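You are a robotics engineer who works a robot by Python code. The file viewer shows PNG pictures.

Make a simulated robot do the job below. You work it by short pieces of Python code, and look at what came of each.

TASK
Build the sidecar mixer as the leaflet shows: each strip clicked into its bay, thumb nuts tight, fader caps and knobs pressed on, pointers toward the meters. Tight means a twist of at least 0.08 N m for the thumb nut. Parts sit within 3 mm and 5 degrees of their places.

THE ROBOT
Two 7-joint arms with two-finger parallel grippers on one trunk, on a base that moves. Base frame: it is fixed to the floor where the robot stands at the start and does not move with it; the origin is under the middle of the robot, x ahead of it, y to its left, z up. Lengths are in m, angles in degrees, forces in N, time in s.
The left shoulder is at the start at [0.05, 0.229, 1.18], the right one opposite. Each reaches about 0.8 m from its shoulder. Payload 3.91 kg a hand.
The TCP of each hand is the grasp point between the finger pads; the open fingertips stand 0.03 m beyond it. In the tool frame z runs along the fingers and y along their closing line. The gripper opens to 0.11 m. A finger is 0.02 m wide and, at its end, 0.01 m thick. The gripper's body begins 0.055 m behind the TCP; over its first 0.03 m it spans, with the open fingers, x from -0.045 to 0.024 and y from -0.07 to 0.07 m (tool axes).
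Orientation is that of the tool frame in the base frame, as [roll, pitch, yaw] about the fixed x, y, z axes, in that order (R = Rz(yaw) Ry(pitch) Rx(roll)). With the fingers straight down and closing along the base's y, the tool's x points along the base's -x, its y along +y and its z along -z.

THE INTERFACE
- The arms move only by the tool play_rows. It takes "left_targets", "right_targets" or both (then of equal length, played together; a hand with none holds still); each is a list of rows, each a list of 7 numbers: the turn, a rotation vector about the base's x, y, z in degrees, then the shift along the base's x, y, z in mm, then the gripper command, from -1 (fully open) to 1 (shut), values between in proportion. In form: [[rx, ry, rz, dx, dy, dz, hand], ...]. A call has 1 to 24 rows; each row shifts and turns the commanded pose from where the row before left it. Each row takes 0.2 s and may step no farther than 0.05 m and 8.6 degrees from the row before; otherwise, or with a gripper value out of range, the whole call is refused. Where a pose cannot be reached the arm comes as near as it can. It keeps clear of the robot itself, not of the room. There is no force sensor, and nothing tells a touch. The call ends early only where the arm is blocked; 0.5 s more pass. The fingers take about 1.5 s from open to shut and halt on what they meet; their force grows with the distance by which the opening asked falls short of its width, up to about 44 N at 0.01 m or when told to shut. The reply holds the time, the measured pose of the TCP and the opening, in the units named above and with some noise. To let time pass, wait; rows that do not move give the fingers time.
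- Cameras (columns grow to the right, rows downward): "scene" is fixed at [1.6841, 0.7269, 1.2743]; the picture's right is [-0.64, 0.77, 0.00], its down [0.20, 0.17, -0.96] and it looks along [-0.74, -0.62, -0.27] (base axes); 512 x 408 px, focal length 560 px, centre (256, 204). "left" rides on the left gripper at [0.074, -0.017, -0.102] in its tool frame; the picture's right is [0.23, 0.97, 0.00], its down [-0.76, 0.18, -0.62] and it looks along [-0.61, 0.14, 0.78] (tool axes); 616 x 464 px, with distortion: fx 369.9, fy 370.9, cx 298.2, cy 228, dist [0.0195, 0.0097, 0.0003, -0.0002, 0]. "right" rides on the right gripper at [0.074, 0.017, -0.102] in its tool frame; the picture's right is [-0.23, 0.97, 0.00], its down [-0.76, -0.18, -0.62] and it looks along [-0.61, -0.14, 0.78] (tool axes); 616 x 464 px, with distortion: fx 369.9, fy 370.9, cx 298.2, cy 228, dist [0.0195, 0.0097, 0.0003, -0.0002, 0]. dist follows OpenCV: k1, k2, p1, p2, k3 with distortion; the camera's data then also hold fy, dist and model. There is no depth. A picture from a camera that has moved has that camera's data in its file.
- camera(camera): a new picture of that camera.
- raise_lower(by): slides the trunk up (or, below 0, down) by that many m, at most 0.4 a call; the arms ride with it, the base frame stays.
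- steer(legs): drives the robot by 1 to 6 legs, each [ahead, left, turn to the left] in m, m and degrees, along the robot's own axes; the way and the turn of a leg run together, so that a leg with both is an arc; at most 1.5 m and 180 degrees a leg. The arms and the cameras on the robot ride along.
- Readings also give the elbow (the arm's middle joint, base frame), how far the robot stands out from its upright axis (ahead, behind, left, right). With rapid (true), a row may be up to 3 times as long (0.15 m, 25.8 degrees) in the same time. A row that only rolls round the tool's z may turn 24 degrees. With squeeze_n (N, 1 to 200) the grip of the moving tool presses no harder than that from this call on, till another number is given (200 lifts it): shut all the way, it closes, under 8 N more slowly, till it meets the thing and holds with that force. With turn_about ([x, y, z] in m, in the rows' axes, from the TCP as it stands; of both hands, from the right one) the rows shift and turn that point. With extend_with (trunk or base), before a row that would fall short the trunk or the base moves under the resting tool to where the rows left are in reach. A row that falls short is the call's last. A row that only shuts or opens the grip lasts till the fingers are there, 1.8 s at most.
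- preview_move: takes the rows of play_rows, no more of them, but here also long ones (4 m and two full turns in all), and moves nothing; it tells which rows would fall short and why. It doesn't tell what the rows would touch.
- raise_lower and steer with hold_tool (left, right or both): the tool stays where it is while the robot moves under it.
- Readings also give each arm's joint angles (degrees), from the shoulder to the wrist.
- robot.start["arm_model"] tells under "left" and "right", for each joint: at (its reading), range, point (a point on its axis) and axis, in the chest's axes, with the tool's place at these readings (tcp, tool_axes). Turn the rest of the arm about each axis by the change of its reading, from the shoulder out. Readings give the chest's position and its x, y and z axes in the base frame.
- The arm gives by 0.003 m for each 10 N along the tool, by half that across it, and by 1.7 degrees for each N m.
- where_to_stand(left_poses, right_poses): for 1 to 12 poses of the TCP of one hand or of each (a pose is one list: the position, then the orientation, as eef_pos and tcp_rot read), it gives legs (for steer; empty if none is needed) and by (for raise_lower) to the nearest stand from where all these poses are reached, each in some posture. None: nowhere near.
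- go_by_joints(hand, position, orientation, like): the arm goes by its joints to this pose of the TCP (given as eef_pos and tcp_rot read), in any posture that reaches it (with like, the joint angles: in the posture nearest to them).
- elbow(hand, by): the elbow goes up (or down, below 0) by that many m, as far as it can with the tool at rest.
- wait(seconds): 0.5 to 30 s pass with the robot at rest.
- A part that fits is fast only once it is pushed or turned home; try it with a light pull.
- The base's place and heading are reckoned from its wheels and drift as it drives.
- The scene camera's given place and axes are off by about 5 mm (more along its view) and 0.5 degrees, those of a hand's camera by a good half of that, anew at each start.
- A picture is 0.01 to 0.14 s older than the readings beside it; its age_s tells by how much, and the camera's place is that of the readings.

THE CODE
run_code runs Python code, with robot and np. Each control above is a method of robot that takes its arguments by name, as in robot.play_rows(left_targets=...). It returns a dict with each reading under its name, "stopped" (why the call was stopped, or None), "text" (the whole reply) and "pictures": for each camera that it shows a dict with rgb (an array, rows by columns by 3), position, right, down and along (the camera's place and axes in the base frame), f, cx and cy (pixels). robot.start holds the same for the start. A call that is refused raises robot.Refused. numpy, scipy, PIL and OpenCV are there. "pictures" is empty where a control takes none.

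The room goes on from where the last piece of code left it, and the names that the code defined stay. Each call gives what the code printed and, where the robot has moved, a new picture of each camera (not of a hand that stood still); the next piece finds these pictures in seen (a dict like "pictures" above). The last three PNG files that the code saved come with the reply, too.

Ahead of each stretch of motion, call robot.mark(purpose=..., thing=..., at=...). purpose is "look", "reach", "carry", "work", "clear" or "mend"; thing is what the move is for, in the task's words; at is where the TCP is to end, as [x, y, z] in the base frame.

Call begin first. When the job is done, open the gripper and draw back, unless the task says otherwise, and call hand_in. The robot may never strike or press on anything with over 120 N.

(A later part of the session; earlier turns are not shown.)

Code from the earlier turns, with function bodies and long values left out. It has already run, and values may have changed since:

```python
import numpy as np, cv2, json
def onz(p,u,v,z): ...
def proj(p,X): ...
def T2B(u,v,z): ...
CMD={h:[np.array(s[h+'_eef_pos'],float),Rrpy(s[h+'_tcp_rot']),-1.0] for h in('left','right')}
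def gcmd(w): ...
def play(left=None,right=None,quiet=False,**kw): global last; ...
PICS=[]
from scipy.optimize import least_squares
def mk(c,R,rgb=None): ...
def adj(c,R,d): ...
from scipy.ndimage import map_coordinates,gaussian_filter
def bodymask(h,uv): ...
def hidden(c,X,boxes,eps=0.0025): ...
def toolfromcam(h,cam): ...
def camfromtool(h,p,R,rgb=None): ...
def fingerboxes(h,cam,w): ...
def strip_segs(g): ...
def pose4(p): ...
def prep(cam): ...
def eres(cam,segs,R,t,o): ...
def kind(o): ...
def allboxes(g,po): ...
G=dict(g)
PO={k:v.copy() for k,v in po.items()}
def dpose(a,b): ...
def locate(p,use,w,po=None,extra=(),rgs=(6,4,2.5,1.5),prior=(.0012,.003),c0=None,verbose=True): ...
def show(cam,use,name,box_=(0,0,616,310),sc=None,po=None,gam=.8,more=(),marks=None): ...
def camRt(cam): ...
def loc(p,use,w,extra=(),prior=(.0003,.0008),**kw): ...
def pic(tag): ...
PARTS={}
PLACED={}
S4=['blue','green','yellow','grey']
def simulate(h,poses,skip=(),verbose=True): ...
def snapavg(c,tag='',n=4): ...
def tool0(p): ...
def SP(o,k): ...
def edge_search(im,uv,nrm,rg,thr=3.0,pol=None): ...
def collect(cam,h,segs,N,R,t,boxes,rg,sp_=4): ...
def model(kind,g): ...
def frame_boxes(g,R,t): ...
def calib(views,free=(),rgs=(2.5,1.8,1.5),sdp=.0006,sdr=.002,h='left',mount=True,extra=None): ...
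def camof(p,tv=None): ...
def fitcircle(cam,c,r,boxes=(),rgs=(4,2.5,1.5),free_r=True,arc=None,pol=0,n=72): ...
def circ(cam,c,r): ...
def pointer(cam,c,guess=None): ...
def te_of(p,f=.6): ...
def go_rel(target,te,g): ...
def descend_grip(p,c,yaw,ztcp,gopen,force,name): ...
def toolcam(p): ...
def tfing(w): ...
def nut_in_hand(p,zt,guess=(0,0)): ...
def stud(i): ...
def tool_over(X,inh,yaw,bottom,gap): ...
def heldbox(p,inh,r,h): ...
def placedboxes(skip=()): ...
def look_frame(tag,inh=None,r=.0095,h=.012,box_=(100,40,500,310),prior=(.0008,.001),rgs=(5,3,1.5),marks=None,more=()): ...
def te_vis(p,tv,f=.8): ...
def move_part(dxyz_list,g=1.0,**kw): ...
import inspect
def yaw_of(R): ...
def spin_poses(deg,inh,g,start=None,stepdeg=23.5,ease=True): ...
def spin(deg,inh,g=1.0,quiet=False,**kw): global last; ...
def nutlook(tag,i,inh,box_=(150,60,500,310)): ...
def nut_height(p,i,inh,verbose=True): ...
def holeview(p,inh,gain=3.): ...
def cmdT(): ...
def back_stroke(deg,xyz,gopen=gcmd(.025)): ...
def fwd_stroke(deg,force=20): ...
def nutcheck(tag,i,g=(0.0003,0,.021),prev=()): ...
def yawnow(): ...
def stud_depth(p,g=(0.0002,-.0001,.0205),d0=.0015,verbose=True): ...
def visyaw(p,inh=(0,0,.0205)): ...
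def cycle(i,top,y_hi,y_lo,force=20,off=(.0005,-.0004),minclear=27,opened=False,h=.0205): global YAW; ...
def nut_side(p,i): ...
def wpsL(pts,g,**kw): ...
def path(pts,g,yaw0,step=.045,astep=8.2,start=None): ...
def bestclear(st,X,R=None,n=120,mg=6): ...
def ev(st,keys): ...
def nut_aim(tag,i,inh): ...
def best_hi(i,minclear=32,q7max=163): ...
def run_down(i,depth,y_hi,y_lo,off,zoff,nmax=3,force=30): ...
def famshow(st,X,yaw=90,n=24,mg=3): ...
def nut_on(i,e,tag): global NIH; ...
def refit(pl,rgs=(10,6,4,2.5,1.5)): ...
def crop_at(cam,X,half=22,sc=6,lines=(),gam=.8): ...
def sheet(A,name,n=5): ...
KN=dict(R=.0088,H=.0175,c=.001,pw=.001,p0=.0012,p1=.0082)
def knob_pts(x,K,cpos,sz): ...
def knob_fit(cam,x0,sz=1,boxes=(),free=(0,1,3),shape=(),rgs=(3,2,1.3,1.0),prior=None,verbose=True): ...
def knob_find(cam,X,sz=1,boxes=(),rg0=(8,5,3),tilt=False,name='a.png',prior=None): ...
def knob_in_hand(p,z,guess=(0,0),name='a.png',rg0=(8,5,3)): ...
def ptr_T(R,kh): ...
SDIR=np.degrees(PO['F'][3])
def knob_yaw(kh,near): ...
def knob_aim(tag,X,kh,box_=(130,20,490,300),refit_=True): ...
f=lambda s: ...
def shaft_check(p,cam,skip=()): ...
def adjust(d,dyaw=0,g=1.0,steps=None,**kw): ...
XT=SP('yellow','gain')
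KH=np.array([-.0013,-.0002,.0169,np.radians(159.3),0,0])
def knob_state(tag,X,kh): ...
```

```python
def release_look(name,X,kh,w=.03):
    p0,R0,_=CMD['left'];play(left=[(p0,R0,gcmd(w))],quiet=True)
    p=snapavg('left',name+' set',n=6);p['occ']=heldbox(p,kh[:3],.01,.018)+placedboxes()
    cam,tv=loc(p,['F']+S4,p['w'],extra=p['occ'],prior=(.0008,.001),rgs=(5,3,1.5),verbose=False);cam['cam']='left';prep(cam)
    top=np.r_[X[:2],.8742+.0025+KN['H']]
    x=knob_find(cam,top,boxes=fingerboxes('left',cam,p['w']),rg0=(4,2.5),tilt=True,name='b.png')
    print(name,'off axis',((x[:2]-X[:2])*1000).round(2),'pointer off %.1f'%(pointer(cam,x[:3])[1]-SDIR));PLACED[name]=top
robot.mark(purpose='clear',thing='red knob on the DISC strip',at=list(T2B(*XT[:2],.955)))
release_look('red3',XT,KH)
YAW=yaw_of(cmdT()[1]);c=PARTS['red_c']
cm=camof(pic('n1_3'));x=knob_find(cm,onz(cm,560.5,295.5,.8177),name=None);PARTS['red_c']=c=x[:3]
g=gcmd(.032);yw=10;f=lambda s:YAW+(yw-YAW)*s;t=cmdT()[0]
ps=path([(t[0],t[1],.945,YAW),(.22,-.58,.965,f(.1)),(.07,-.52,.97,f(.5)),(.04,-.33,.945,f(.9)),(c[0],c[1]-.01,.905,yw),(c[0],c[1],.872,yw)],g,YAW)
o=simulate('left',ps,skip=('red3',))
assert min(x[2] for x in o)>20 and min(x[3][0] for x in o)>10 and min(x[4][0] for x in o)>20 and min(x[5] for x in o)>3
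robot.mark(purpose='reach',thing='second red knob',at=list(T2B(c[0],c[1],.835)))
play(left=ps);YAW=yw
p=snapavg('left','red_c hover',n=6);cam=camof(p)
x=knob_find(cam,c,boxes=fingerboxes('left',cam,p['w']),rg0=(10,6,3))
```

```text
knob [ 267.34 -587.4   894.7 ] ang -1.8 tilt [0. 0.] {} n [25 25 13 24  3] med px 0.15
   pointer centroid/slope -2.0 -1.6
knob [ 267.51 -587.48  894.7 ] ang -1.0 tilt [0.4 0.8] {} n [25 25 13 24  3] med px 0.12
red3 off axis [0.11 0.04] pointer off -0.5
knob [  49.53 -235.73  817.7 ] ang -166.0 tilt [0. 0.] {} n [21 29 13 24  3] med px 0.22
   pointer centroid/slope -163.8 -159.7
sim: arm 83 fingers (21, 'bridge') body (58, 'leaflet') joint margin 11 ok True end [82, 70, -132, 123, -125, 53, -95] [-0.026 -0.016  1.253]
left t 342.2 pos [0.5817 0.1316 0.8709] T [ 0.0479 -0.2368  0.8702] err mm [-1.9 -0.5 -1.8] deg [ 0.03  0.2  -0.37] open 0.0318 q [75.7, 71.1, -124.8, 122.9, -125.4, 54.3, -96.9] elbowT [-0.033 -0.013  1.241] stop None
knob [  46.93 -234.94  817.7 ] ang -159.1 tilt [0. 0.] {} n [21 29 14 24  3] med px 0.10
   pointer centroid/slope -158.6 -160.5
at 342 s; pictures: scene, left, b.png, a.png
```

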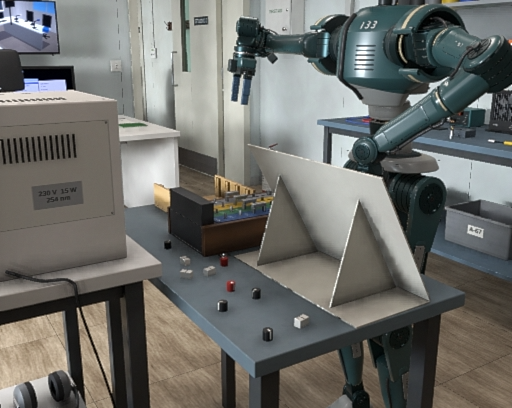

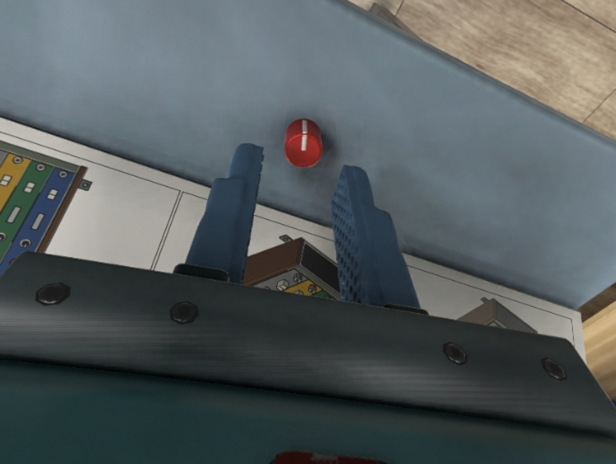

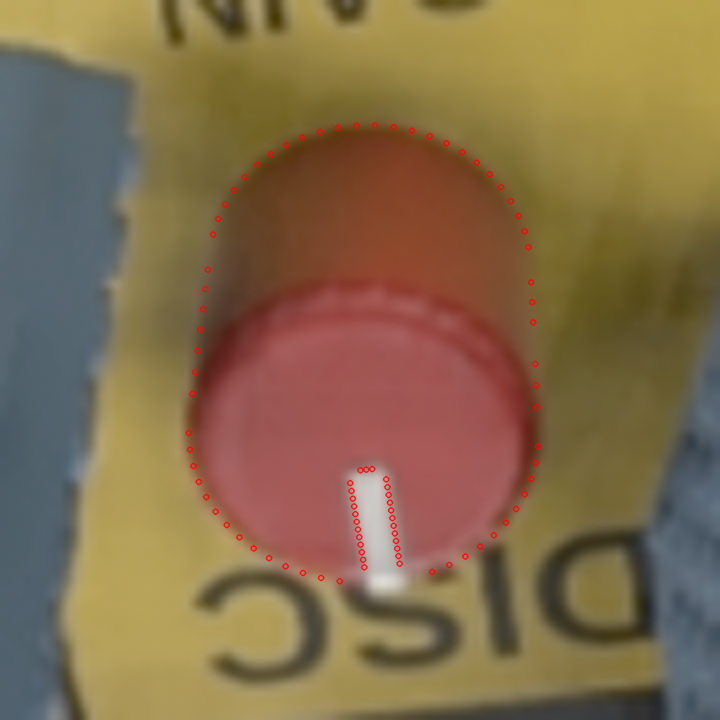

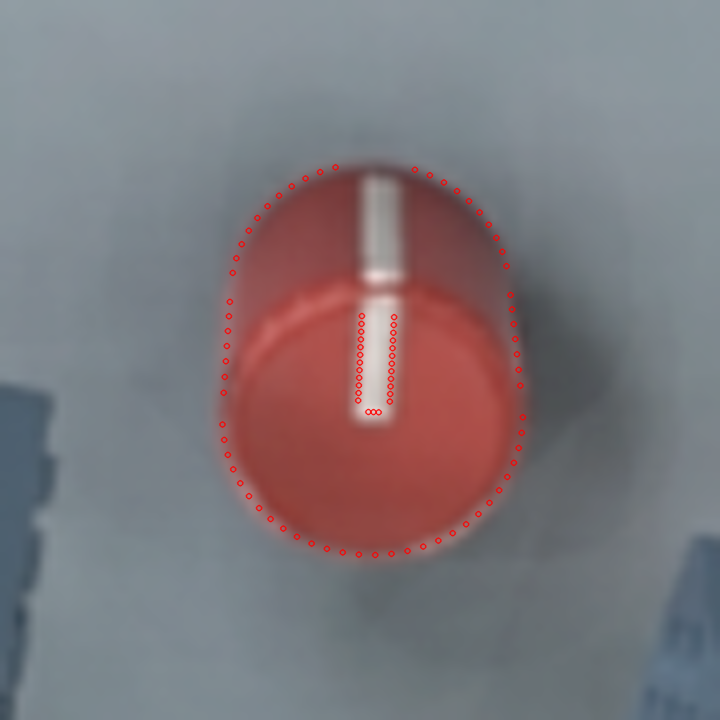

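```python
def grip_knob(name,p,x,yw,z=.8345,g=gcmd(.032)):
    PARTS[name]=x[:3];a_tab=np.degrees(x[3])
    descend_grip(p,x[:3],yw,z,g,40,name)
    q=snapavg('left',name+' gripped',n=6);tv=tool0(q);zz=tv[0][2]-.8177
    kh=knob_in_hand(q,zz,name='c.png');a2=pointer(toolcam(q),kh[:3])[1];kh[3]+=np.radians((a2-np.degrees(kh[3])+180)%360-180)*.5
    print('pointer in T %.1f on table %.1f'%(ptr_T(tv[1],kh),a_tab));del PARTS[name];return kh
def checked(ps,skip=(),arm=15,fin=6,body=12):
    o=simulate('left',ps,skip=skip)
    assert min(x[2] for x in o)>arm and min(x[3][0] for x in o)>fin and min(x[4][0] for x in o)>body and all(x[1] for x in o) and max(abs(x[6][6]) for x in o)<168
    return o
KH=grip_knob('red_c',p,x,yw)
Y2=knob_yaw(KH,170);XT=SP('green','gain');print(Y2)
t,R=tool_over(XT,KH[:3],Y2,KH[2]+KN['H'],.0045);t=t+[-.0007,.0015,0]
f=lambda s:yw+(Y2-yw)*s;c=cmdT()[0]
ps=path([(c[0],c[1],.87,yw),(.04,-.30,.945,f(.15)),(.07,-.52,.97,f(.55)),(t[0]-.05,t[1]-.005,.965,f(.95)),(t[0],t[1],t[2]+.018,Y2),(t[0],t[1],t[2],Y2)],1.0,yw)
checked(ps)
robot.mark(purpose='carry',thing='red knob onto the GAIN shaft of the PHONE strip',at=list(T2B(*t)))
play(left=ps);YAW=Y2
p,cam,tv,kh,e,da=knob_aim('g2 hover',XT,KH);shaft_check(p,cam);
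```

```text
sim: arm 113 fingers (33, 'leaflet') body (42, 'leaflet') joint margin 21 ok True end [71, 67, -126, 118, -128, 50, -94] [-0.022 -0.023  1.229]
left t 344.1 pos [0.582  0.1319 0.8355] T [ 0.0481 -0.2365  0.8348] err mm [-0.8 -2.2 -1. ] deg [ 0.03  0.2  -0.37] open 0.0167 q [70.8, 67.2, -125.1, 117.5, -128.5, 50.0, -94.6] elbowT [-0.024 -0.025  1.229] stop None
knob [ 1.16 -0.32 17.14] ang -9.9 tilt [0. 0.] {} n [16 22  6 24  3] med px 0.20
   pointer centroid/slope -9.7 -10.2
knob [ 2.04 -0.48 17.14] ang -9.6 tilt [-1.  -3.5] {} n [15 23  6 24  0] med px 0.11
pointer in T -160.3 on table -159.1
168.80969636973308
sim: arm 45 fingers (26, 'red3') body (53, 'leaflet') joint margin 10 ok True end [70, 10, -88, 61, -106, 79, 50] [ 0.107 -0.292  1.179]
left t 349.0 pos [ 0.6917 -0.2243  0.9269] T [ 0.2663 -0.5386  0.9262] err mm [ 0.5  1.3 -1.7] deg [-0.19 -0.12 -0.18] open 0.0167 q [69.5, 10.1, -87.0, 61.7, -107.8, 79.8, 49.7] elbowT [ 0.109 -0.289  1.173] stop None
locate n 267 med px 0.18 corr [-0.01 -2.34 -0.68] [ 0.26  0.2  -0.29] sd mm [0.23 0.16 0.08]
  vis-meas [-0.39 -1.46 -0.41  0.26  0.2  -0.29]
  vis-cmd [-0.31 -0.08 -2.14  0.13  0.03 -0.47]
knob [ 1.5  -0.39 17.14] ang -8.5 tilt [0. 0.] {} n [14 23  6 24  3] med px 0.22
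   pointer centroid/slope -8.0 -9.0
knob [ 1.49 -0.29 17.14] ang -10.4 tilt [0.7 0.2] {} n [12 24  6 24  3] med px 0.15
knob bottom - shaft top [-0.67  1.49  2.36] above plate 16.49 pointer off -2.0 tilt 0.13
tips seen - model [('blue', 'gain', [-0.54, -0.03], np.float64(1.92)), ('green', 'tone', [-0.63, -0.23], np.float64(1.88)), ('grey', 'gain', [-0.52, 0.04], np.float64(1.89)), ('grey', 'tone', [-0.76, 0.02], np.float64(1.78))]
at 349 s; pictures: scene, left, c.png, a.png, b.png
```

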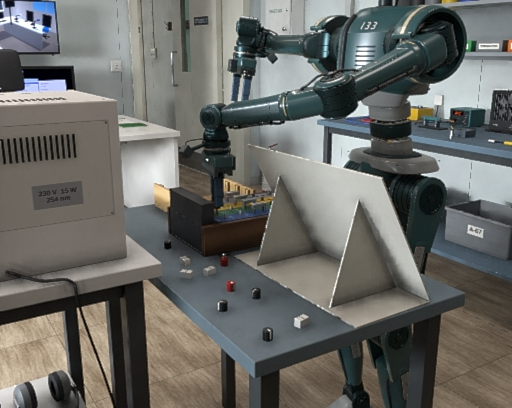

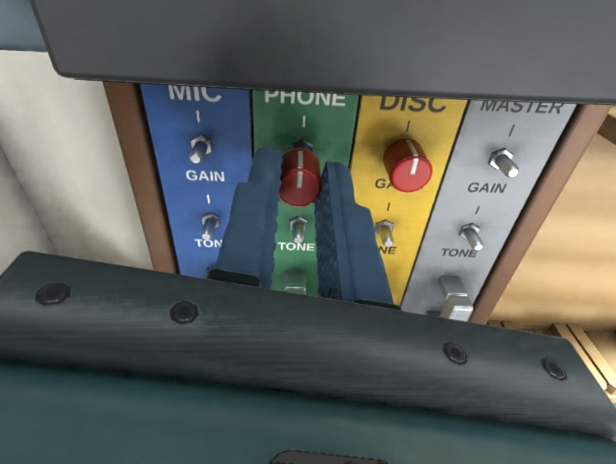

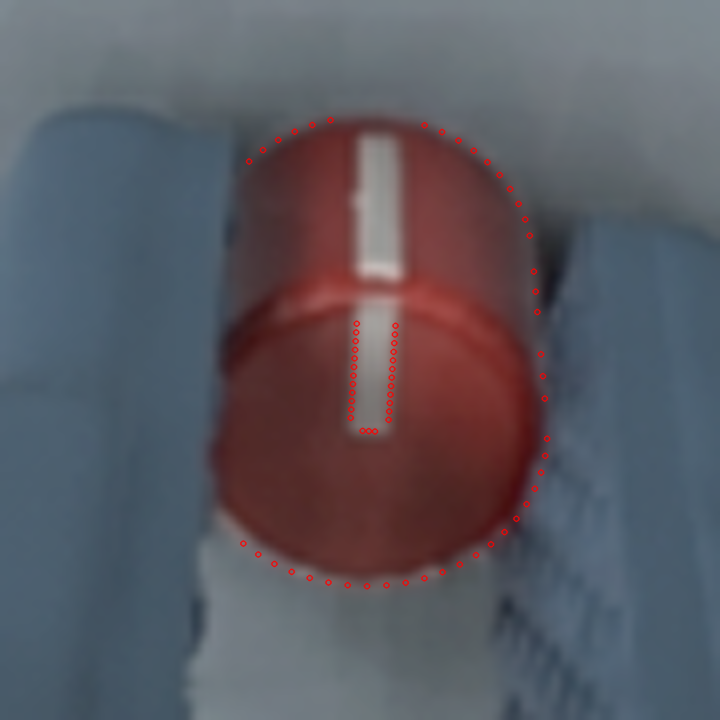

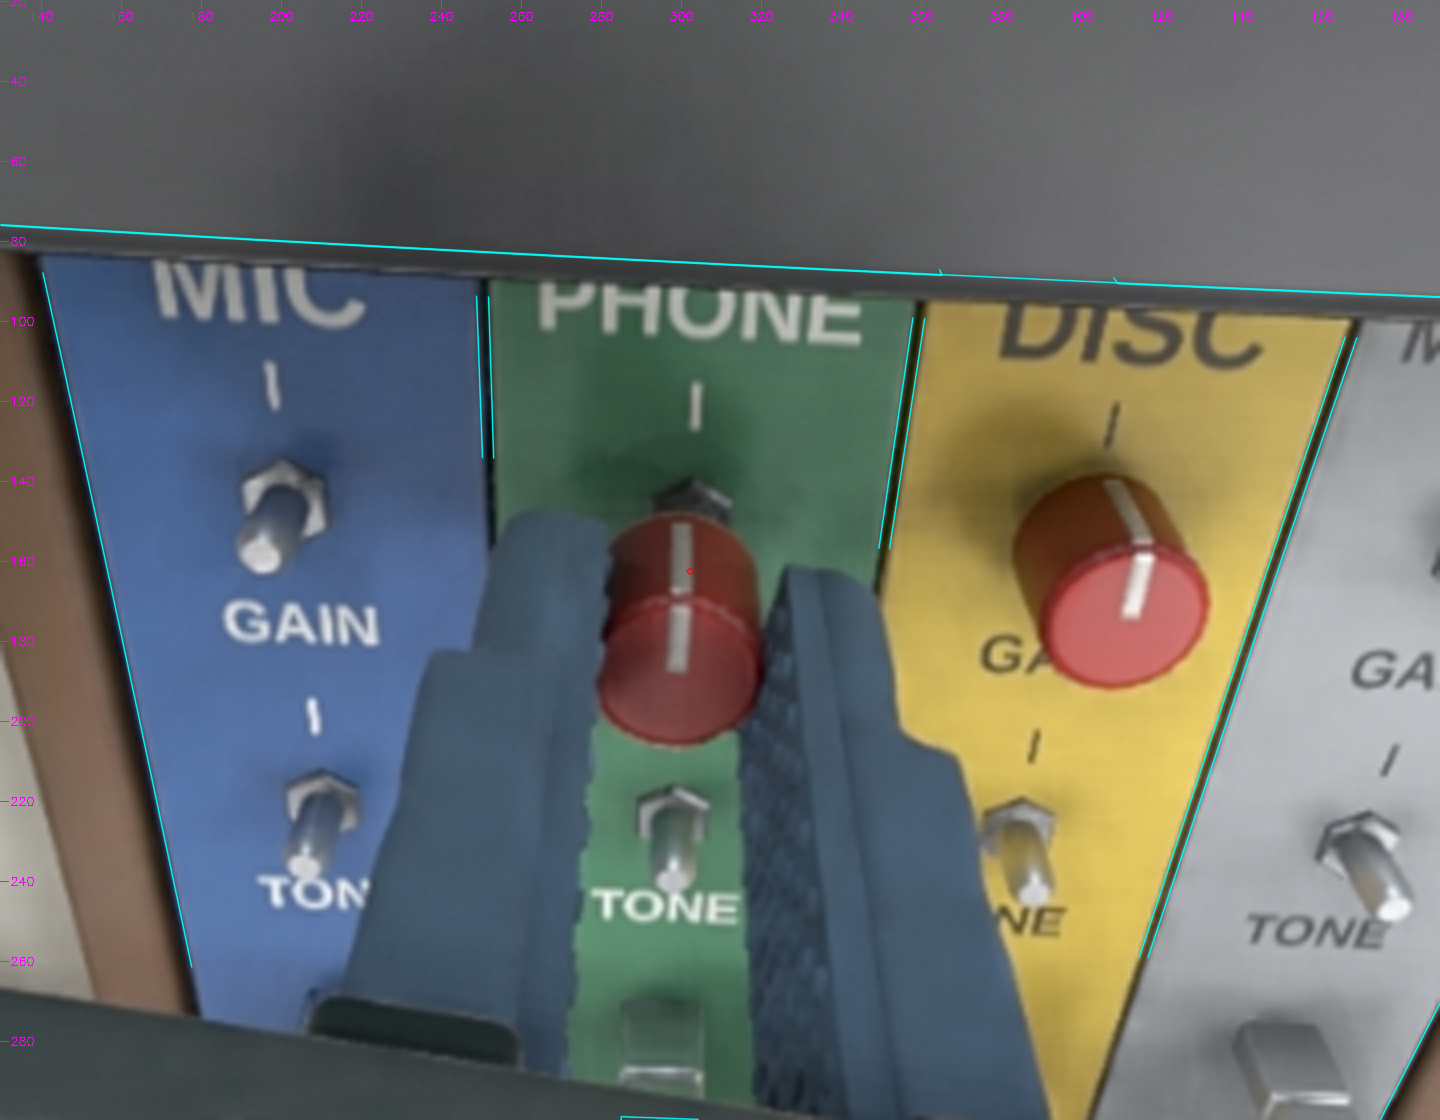

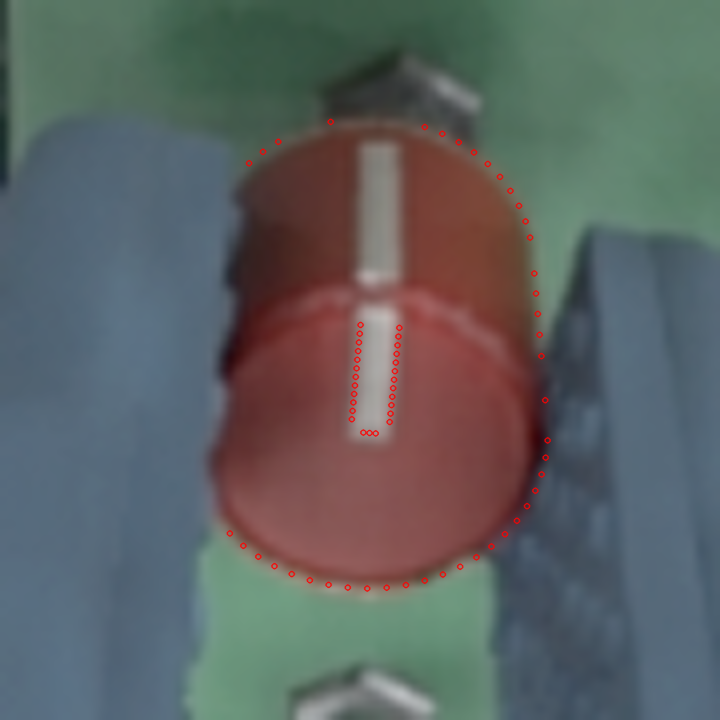

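```python
def knob_on(name,X,kh,e,dyaw,what):
    """e: knob's bottom centre minus the shaft's tip"""
    d=-e[:2]*.9
    adjust(None,dyaw=dyaw,steps=[(d[0],d[1],-max(e[2]-.0015,0)),(d[0],d[1],-(e[2]+.004))])
    p,cam,tv,Y,ih=knob_state(name+' on',X,kh);b=tv[0]+tv[1]@np.array([kh[0],kh[1],kh[2]+KN['H']]);e2=b-X;free=dpose(tv,p['cmdT'])[2]
    print('on',(e2*1000).round(2))
    if e2[2]>-.0022 or abs(ih[2]-kh[2])>.0022: print('NOT ON');return False
    robot.mark(purpose='work',thing=what,at=list(T2B(*X[:2],.912)))
    gap=Y[2]-KN['H']-.8742-.0025
    adjust(None,steps=[(0,0,-gap*.6),(0,0,-gap-.001),(0,0,-gap-.007)])
    p,cam,tv,Y,ih=knob_state(name+' pressed',X,kh);over=dpose(tv,p['cmdT'])[2]
    adjust([0,0,(over-min(free,0))/1000+.002])
    p,cam,tv2,Y2_,ih=knob_state(name+' pulled',X,kh)
    ok=abs(tv2[0][2]-tv[0][2])<.0006 and Y2_[2]-KN['H']-.8742<.0036;print('HOME' if ok else 'CHECK');return ok
KH=np.array([.0014,-.0003,.01714,np.radians(-9.6),0,0])
ok=knob_on('red2',XT+[-.00055,0,0],KH,e-[-.00055,0,0],1.0,'press the red knob onto the GAIN shaft of the PHONE strip')
```

```text
left t 349.7 pos [ 0.6903 -0.2274  0.9258] T [ 0.266  -0.542   0.9251] err mm [-0.6 -0.5  3.5] deg [-0.28 -0.3  -0.18] open 0.0167 q [69.3, 9.6, -87.0, 61.1, -107.9, 79.6, 50.6] elbowT [ 0.106 -0.295  1.172] stop None
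red2 on bottom above plate 16.66 miss 0.88 in hand [ 2.12 -0.55 16.07] seen at [ 1.46 -0.4 ] tcp 50.73 ptr -0.3 vis-cmd [-0.93 -1.13  3.32  0.09 -0.07 -0.46] open 0.0167
on [-0.7  -0.96  1.46]
NOT ON
at 350 s; pictures: scene, a.png
```

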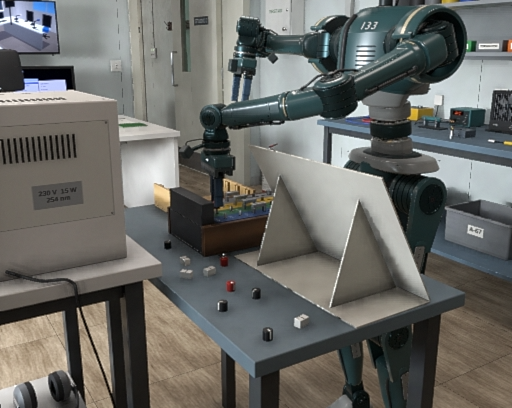

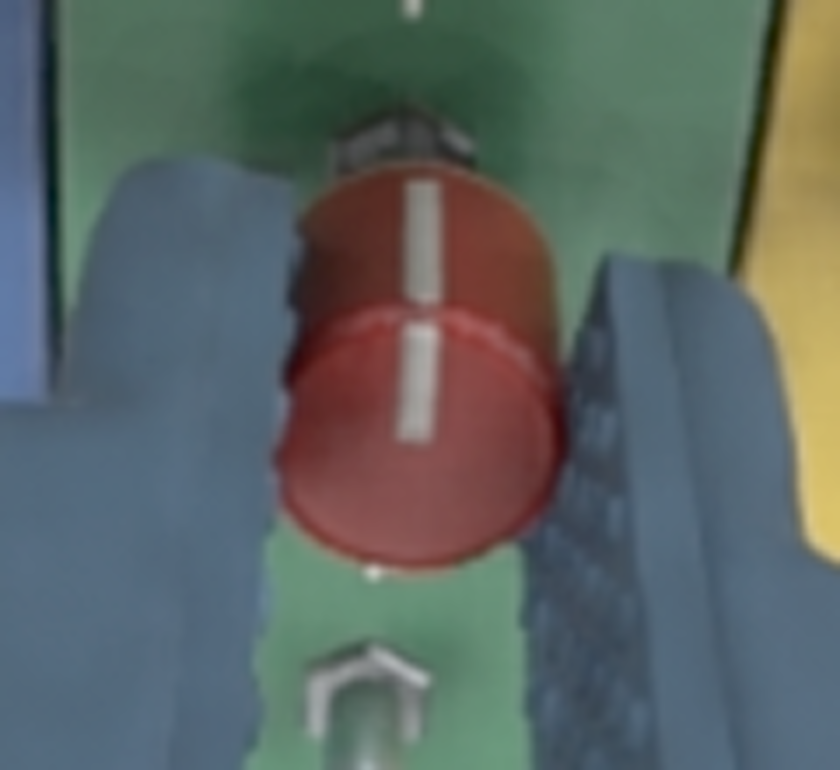

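```python
G['t2']-=.00018;G['tz']=.0148;XT=SP('green','gain')
KH=np.array([.0010,-.0003,.0179,np.radians(-9.6),0,0])
robot.mark(purpose='mend',thing='centre the red knob on the GAIN shaft of the PHONE strip',at=list(T2B(*XT[:2],.925)))
adjust(None,steps=[(0,0,.0055),(.0012,.0004,.006)])
p,cam,tv,kh,e,da=knob_aim('g2 tip',XT,KH);shaft_check(p,cam);
```

```text
left t 350.3 pos [ 0.691  -0.2263  0.9272] T [ 0.2663 -0.5407  0.9265] err mm [-1.1  0.6 -1.1] deg [-0.01 -0.22 -0.08] open 0.0167 q [69.5, 9.8, -86.9, 61.4, -107.8, 79.9, 50.6] elbowT [ 0.106 -0.291  1.176] stop None
locate n 259 med px 0.17 corr [ 0.28 -1.32 -1.23] [ 0.07  0.3  -0.39] sd mm [0.23 0.17 0.08]
  vis-meas [-0.3  -0.65 -0.82  0.07  0.3  -0.39]
  vis-cmd [-1.55 -0.46 -1.88  0.13  0.09 -0.47]
knob [ 0.98 -0.22 17.9 ] ang -9.0 tilt [0. 0.] {} n [16 24  6 24  3] med px 0.22
   pointer centroid/slope -8.5 -9.1
knob [ 1.16 -0.27 17.9 ] ang -8.9 tilt [-0.7 -1.5] {} n [16 23  6 24  3] med px 0.19
knob bottom - shaft top [-1.01  0.14  0.79] above plate 15.62 pointer off -0.5 tilt 0.16
tips seen - model [('blue', 'gain', [0.02, -0.24], np.float64(1.84)), ('green', 'tone', [-0.14, -0.14], np.float64(1.82)), ('grey', 'gain', [0.07, 0.49], np.float64(1.92)), ('grey', 'tone', [-0.16, 0.5], np.float64(1.82))]
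at 350 s; pictures: scene, a.png, b.png
```

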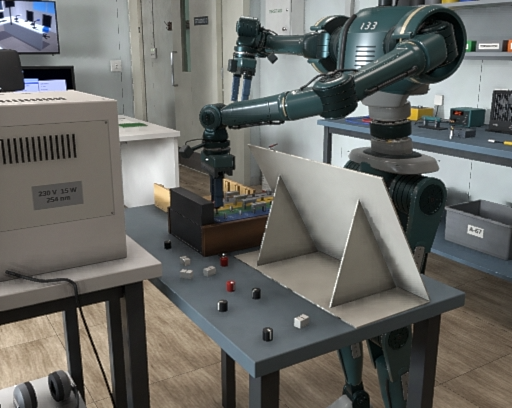

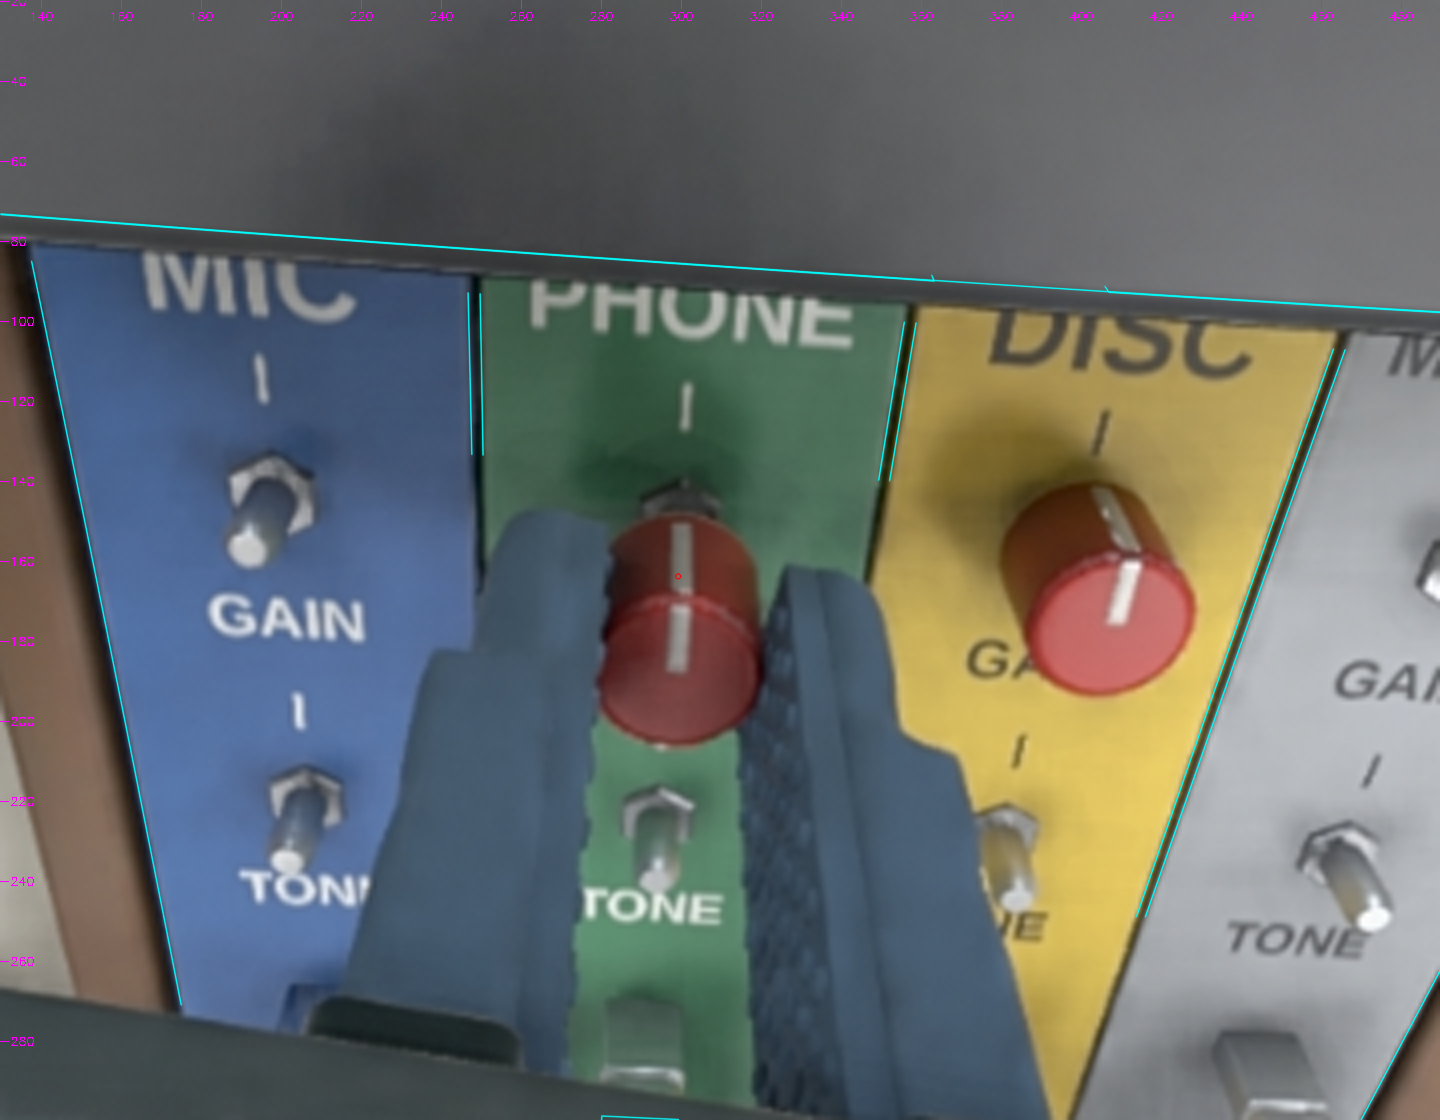

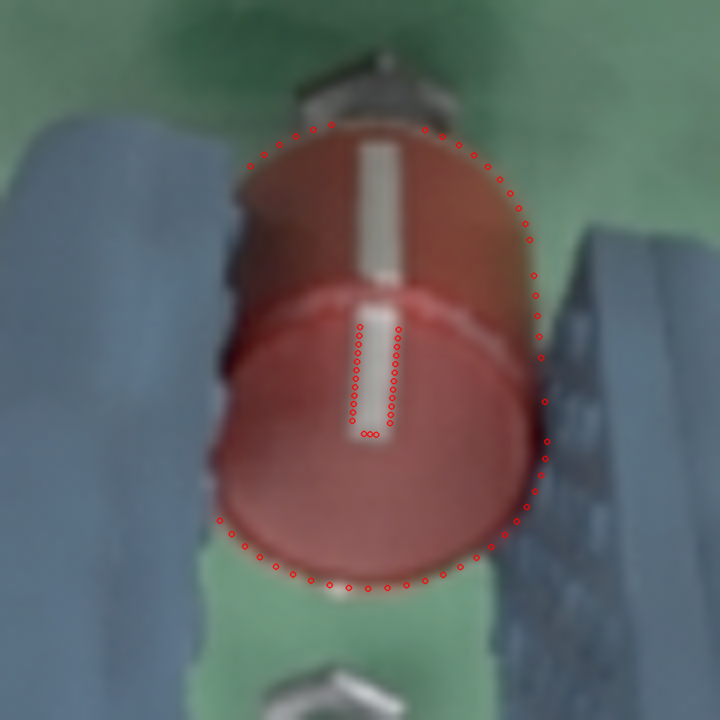

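```python
def part_err(tag,X,kh,H):
    p,cam,tv,Y,ih=knob_state(tag,X,kh);b=tv[0]+tv[1]@np.array([kh[0],kh[1],kh[2]+H]);e=b-X;vc=dpose(tv,p['cmdT']);print('   e',(e*1000).round(2));return e,vc,Y,tv
robot.mark(purpose='carry',thing='red knob onto the GAIN shaft of the PHONE strip',at=list(T2B(*XT[:2],.921)))
adjust(None,steps=[(.0011,-.0001,-.0002),(.0011,-.0001,-.0032)])
e,vc,Y,tv=part_err('red2 on',XT,KH,KN['H'])
```

```text
left t 351.1 pos [ 0.693  -0.2271  0.9248] T [ 0.2685 -0.5408  0.9241] err mm [-0.1  0.2 -0.3] deg [-0.01 -0.22 -0.08] open 0.0167 q [69.4, 9.4, -87.0, 60.4, -107.7, 79.6, 50.1] elbowT [ 0.105 -0.294  1.176] stop None
red2 on bottom above plate 9.53 miss 0.49 in hand [-1.77  0.4  22.44] seen at [ 1.02 -0.25] tcp 49.96 ptr -0.5 vis-cmd [ 1.2  -0.86 -0.25  0.14  0.16 -0.5 ] open 0.0167
   e [ 2.83 -0.29 -0.77]
at 351 s; pictures: scene, a.png
```

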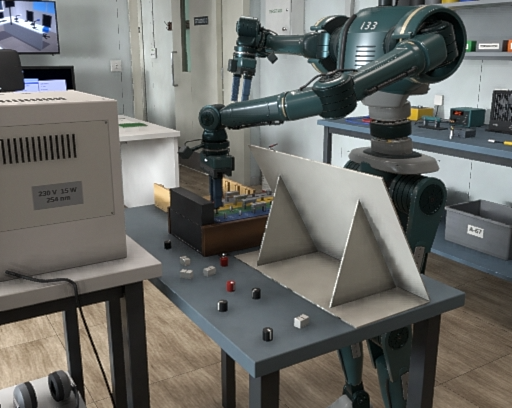

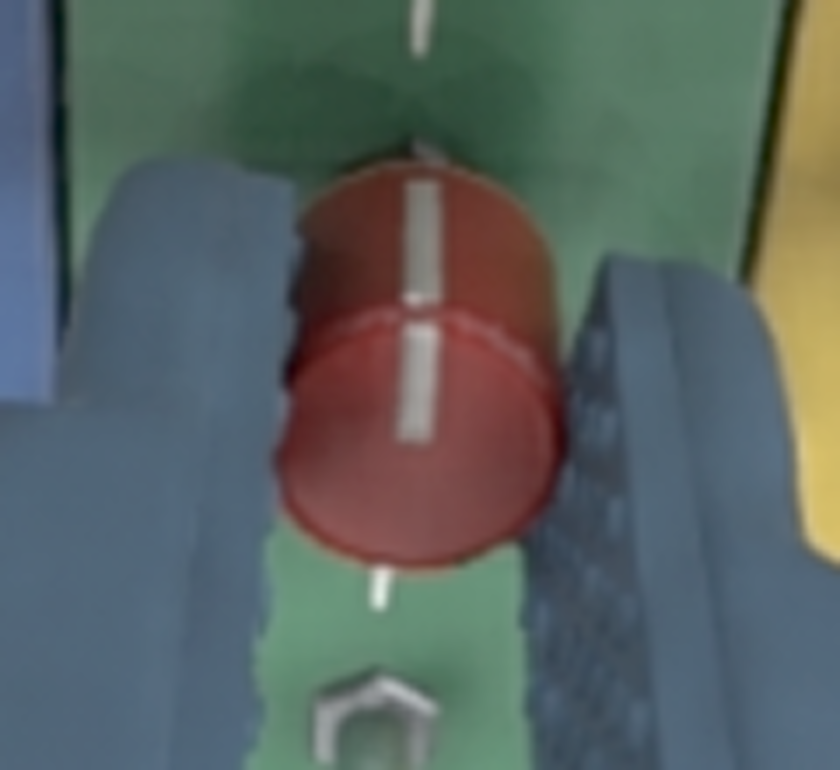

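```python
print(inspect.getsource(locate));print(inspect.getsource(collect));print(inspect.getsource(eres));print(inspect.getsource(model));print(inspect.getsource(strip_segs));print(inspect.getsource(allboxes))
p=pic('red2 on');cam,tv=loc(p,['F']+S4,p['w'],extra=p['occ'],prior=(.0008,.001),rgs=(5,3,1.5));shaft_check(p,cam);show(cam,['F']+S4,'a.png',(130,20,490,300))
```

```text
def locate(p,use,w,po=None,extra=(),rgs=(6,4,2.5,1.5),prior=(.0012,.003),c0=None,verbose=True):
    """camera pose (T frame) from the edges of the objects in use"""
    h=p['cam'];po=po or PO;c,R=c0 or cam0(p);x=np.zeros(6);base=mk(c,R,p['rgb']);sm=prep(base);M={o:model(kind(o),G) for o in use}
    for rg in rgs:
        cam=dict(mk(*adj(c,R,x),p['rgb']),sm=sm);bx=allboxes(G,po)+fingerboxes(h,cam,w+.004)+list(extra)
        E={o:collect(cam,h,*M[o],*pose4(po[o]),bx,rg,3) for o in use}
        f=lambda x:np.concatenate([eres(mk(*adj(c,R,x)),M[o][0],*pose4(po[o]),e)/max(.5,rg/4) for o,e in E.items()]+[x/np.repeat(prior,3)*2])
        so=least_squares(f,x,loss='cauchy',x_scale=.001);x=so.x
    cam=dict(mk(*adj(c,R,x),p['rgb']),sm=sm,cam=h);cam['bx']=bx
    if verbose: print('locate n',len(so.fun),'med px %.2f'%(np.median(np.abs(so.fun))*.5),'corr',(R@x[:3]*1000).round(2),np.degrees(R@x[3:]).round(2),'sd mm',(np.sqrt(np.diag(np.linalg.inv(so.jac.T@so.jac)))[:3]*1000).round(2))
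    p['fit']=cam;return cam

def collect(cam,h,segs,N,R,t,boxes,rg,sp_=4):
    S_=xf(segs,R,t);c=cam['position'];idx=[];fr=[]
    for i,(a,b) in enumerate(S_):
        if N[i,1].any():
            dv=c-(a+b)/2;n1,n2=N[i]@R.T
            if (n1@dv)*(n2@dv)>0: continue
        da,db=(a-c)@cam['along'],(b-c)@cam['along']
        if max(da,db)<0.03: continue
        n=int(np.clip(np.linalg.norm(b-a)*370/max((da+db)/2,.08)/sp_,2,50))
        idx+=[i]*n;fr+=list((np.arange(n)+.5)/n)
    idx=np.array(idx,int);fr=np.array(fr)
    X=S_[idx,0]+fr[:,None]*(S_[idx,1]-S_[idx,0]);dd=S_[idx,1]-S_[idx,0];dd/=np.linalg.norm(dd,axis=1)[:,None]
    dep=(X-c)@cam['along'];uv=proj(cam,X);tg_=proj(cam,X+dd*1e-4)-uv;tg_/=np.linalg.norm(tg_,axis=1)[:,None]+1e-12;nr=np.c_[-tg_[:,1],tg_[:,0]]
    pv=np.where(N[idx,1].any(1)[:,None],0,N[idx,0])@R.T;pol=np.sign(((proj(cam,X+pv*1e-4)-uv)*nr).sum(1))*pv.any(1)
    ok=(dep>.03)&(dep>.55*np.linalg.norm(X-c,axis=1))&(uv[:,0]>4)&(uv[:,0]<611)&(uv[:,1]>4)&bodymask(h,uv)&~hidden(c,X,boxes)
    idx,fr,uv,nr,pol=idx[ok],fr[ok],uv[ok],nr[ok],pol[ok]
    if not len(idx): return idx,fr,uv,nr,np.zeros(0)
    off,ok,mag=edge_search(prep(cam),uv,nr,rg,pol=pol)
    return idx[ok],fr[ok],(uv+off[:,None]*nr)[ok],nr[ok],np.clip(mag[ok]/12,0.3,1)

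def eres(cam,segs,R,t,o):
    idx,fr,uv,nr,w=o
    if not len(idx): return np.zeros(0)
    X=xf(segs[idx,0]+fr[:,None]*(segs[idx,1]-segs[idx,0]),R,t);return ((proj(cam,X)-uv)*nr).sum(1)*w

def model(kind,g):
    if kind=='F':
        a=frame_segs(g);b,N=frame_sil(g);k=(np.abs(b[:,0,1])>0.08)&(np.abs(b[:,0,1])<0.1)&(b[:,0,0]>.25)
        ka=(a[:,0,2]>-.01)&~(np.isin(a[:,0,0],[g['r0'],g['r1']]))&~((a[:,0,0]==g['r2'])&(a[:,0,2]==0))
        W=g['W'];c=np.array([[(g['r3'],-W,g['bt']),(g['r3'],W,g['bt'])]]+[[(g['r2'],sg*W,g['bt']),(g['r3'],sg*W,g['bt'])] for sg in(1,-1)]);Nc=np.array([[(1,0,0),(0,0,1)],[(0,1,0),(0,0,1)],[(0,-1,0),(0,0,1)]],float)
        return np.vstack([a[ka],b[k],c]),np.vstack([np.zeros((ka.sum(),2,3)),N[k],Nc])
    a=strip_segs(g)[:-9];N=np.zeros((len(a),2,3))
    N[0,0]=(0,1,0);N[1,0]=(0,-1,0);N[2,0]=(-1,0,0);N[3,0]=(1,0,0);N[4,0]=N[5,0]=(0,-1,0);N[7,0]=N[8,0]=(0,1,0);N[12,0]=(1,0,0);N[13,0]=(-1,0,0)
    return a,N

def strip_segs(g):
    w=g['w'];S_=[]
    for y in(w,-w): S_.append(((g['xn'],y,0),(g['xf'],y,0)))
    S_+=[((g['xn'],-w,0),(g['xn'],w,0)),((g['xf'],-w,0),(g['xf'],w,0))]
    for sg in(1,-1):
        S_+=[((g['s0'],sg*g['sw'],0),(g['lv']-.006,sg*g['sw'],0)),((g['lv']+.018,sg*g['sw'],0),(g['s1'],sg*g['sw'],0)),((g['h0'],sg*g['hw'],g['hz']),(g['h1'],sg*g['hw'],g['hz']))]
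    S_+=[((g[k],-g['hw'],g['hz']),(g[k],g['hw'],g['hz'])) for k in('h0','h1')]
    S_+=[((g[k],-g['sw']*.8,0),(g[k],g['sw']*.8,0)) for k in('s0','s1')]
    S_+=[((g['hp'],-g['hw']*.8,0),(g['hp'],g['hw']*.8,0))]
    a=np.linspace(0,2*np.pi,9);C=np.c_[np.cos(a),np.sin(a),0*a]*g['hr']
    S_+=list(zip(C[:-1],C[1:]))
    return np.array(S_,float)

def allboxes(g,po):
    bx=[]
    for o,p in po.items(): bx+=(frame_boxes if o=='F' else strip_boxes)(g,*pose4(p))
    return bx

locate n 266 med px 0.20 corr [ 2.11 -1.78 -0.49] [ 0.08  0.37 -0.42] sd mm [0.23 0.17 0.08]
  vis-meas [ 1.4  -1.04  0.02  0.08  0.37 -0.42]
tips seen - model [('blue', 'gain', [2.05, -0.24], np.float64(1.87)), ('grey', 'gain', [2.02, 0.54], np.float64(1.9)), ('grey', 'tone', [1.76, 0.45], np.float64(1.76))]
at 351 s; pictures: a.png
```

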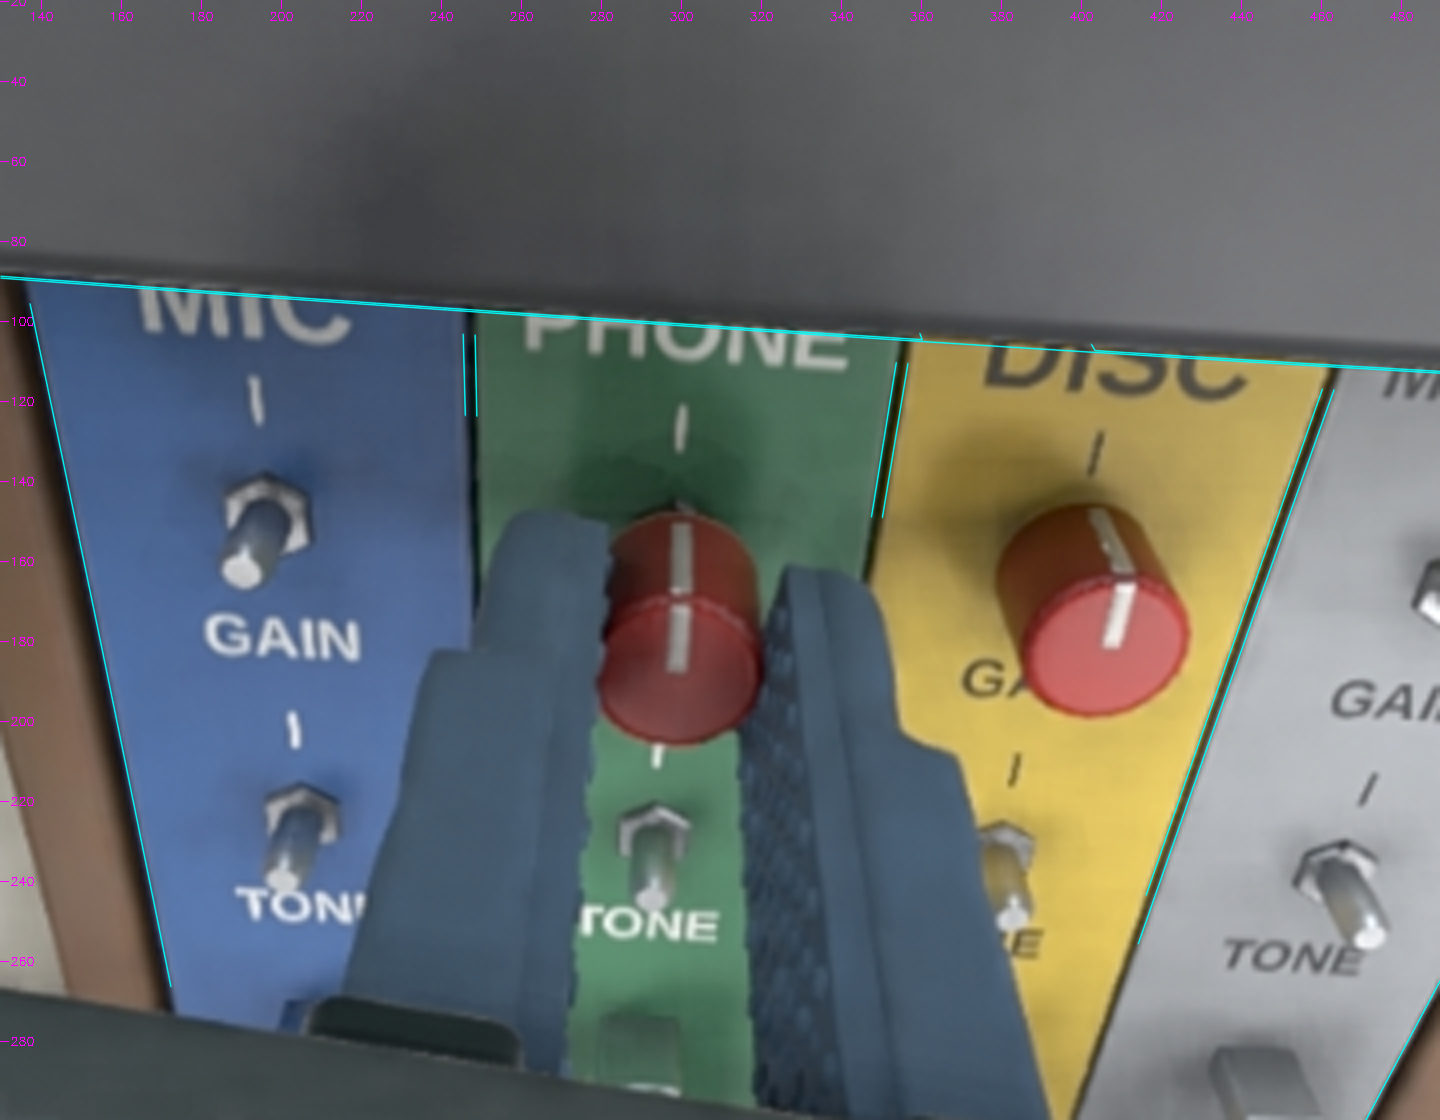

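```python
G['tz']=.0141;G['t2']+=.00018
def tip_obs(p,cam,bx,rgs=(3,2,1.5,1)):
    out=[]
    for i,s in enumerate(S4):
        for k,n in(('gain','red'),('tone','bla')):
            X=SP(s,k);nm='%s%d'%(n,i+1)
            if nm in PLACED and nm in p.get('placed',PLACED):
                X=PLACED[nm];uv=proj(cam,[X,X-[0,0,.018]])
                if not((uv[:,0]>25).all() and (uv[:,0]<590).all() and (uv[:,1]>25).all() and bodymask('left',uv+[0,10]).all()): continue
                bb=[b for b in bx if not hidden(X+[0,0,.0005],(X-[0,0,.01])[None],[b],eps=0)[0]]
                if hidden(cam['position'],np.array([X,X-[0,0,.009]]),bb,eps=.001).any(): continue
                try: x,K,u_=knob_fit(cam,[*X,np.radians(SDIR),0,0],1,bb,free=(0,1),rgs=(rgs[0]+1,2,1.3),verbose=False,noptr=True)
                except Exception: continue
                if len(u_)>45: out.append((nm,X,proj(cam,x[:3])[0],.3,x[:3]))
                continue
            uv=proj(cam,X)
            if not(8<uv[0,0]<608 and uv[0,1]>8 and bodymask('left',uv+[0,6])[0]) or hidden(cam['position'],X[None]+[0,0,.001],bx,eps=.003)[0]: continue
            # brightest small disc near the place
            best=None;a=np.linspace(0,2*np.pi,16,endpoint=False);D=np.c_[np.cos(a),np.sin(a),0*a];gr=np.array([(x,y,0) for x in np.arange(-.0024,.0025,.0003) for y in np.arange(-.0015,.0016,.0003)])
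            im=cam['rgb'].astype(np.float32).mean(2)
            def sm(r): u=proj(cam,(X+gr[:,None]+D[None]*r).reshape(-1,3));return map_coordinates(im,[u[:,1],u[:,0]],order=1).reshape(len(gr),-1)
            df=sm(.0014)-sm(.0024);sc=np.minimum(df,25).mean(1);j=sc.argmax()
            if sc[j]<8: continue
            try: c,r,n_,e=fitcircle(cam,X+gr[j],.00188,rgs=(1.5,1),free_r=True,pol=1,n=24)
            except Exception: continue
            if n_>=20 and abs(r-.00188)<.00025: out.append((s+' '+k,X,proj(cam,c)[0],.15,c))
    return out
def loc2(p,prior=(.0008,.001),verbose=True,rgs=(5,3,1.5)):
    p.setdefault('placed',list(PLACED));t0=tool0(p);c,R=camRt(camfromtool('left',*t0));x=np.zeros(6);base=mk(c,R,p['rgb']);sm=prep(base);use=['F']+S4;M={o:model(kind(o),G) for o in use}
    k=~((M['F'][0][:,:,0].min(1)>.25)&(M['F'][0][:,:,2].min(1)>.04));M['F']=(M['F'][0][k],M['F'][1][k]);tips=[]
    for it,rg in enumerate(rgs):
        cam=dict(mk(*adj(c,R,x),p['rgb']),sm=sm,cam='left');bx=allboxes(G,PO)+fingerboxes('left',cam,p['w']+.003)+list(p.get('occ',[]))
        E={o:collect(cam,'left',*M[o],*pose4(PO[o]),bx,rg,3) for o in use}
        if it>0: tips=tip_obs(p,cam,bx)
        def f(x):
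            cm=mk(*adj(c,R,x));return np.concatenate([eres(cm,M[o][0],*pose4(PO[o]),e)/max(.7,rg/4)*.7 for o,e in E.items()]+[(proj(cm,t[1])[0]-t[2])/.7 for t in tips for _ in range(int(1.8/t[3]))]+[x/np.repeat(prior,3)])
        so=least_squares(f,x,loss='cauchy',x_scale=.001);x=so.x
    cam=dict(mk(*adj(c,R,x),p['rgb']),sm=sm,cam='left');cam['bx']=bx;tv=toolfromcam('left',cam)
    if verbose: print('  loc2 vis-meas',dpose(tv,t0),'tips',[(t[0],((onz(cam,*t[2],t[1][2])-t[1])[:2]*1000).round(2).tolist()) for t in tips])
    return cam,tv
for t in ['g3 hover','g3 on','g3 pull2','g2 hover','red2 on','g2 tip']:
    for q in [q for q in PICS if q['tag']==t]:
        if t[:2]=='g3': q['placed']=[k for k in PLACED if k!='red3']
        cam,tv=loc2(q);print(t,'tcp',((tv[0]-[*SP('yellow' if t[:2]=='g3' else 'green','gain')[:2],.8742])*1000).round(2),'vis-cmd',dpose(tv,q['cmdT']))
```

```text
loc2 vis-meas [ 0.77 -0.63 -0.84 -0.13  0.02 -0.39] tips [('blue gain', [-0.03, 0.02]), ('blue tone', [-0.05, 0.07]), ('green gain', [0.04, -0.04]), ('green tone', [-0.05, 0.03]), ('yellow tone', [0.06, -0.05]), ('grey gain', [0.02, 0.03]), ('grey tone', [0.0, 0.08])]
g3 hover tcp [ 0.89 -2.43 52.1 ] vis-cmd [ 2.15 -2.99 -1.26 -0.23  0.06 -0.28]
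  loc2 vis-meas [ 0.5  -0.73 -0.25 -0.14  0.09 -0.29] tips [('blue gain', [0.01, 0.03]), ('blue tone', [-0.06, 0.02]), ('green gain', [0.07, -0.02]), ('green tone', [-0.05, 0.02]), ('grey gain', [0.06, 0.04]), ('grey tone', [0.0, 0.07])]
g3 on tcp [-1.39  1.23 46.09] vis-cmd [ 0.87 -2.03  0.23 -0.53 -0.07 -0.18]
  loc2 vis-meas [ 0.5  -0.73 -0.25 -0.14  0.09 -0.29] tips [('blue gain', [0.01, 0.03]), ('blue tone', [-0.06, 0.02]), ('green gain', [0.07, -0.02]), ('green tone', [-0.06, 0.02]), ('grey gain', [0.06, 0.04]), ('grey tone', [-0.0, 0.07])]
g3 on tcp [-1.39  1.23 46.09] vis-cmd [ 0.87 -2.03  0.23 -0.53 -0.07 -0.18]
  loc2 vis-meas [ 0.93 -1.41 -1.4  -0.3   0.16 -0.24] tips [('blue gain', [-0.03, 0.05]), ('blue tone', [-0.03, 0.02]), ('green gain', [0.03, -0.02]), ('green tone', [-0.04, 0.02]), ('yellow tone', [-0.01, 0.01]), ('grey gain', [0.07, 0.07]), ('grey tone', [-0.01, 0.04])]
g3 pull2 tcp [-1.21  0.99 37.84] vis-cmd [ 0.45 -1.68 -2.72 -0.6  -0.04 -0.33]
  loc2 vis-meas [ 0.05 -1.21 -0.37  0.11  0.   -0.19] tips [('blue gain', [-0.01, 0.1]), ('green tone', [0.03, -0.14]), ('red3', [-0.04, 0.03]), ('grey gain', [0.05, -0.0]), ('grey tone', [-0.14, 0.01])]
g2 hover tcp [-1.76  1.58 51.67] vis-cmd [ 0.13  0.17 -2.1  -0.02 -0.17 -0.37]
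  loc2 vis-meas [-0.12 -0.23 -0.2   0.11  0.02 -0.17] tips [('blue gain', [-0.04, 0.12]), ('green tone', [0.04, -0.04]), ('red3', [-0.08, -0.01]), ('grey gain', [0.05, 0.0]), ('grey tone', [-0.1, -0.03])]
red2 on tcp [-2.27 -0.83 50.74] vis-cmd [-0.48 -0.9   3.34 -0.06 -0.35 -0.35]
  loc2 vis-meas [-0.21 -0.87  0.14 -0.01  0.02 -0.32] tips [('blue gain', [-0.03, 0.11]), ('green tone', [0.08, -0.08]), ('red3', [-0.08, -0.03]), ('grey gain', [0.06, 0.03]), ('grey tone', [-0.07, 0.03])]
red2 on tcp [ 0.1  -0.31 50.08] vis-cmd [-0.41 -0.69 -0.13  0.05 -0.19 -0.4 ]
  loc2 vis-meas [ 0.07 -0.38 -0.79 -0.12  0.01 -0.28] tips [('blue gain', [0.0, 0.09]), ('green tone', [0.01, -0.09]), ('red3', [-0.11, 0.04]), ('grey gain', [0.07, -0.03]), ('grey tone', [-0.11, 0.04])]
g2 tip tcp [-1.77  0.3  51.54] vis-cmd [-1.18 -0.18 -1.86 -0.06 -0.21 -0.36]
at 351 s; pictures: none, as the robot has not moved
```

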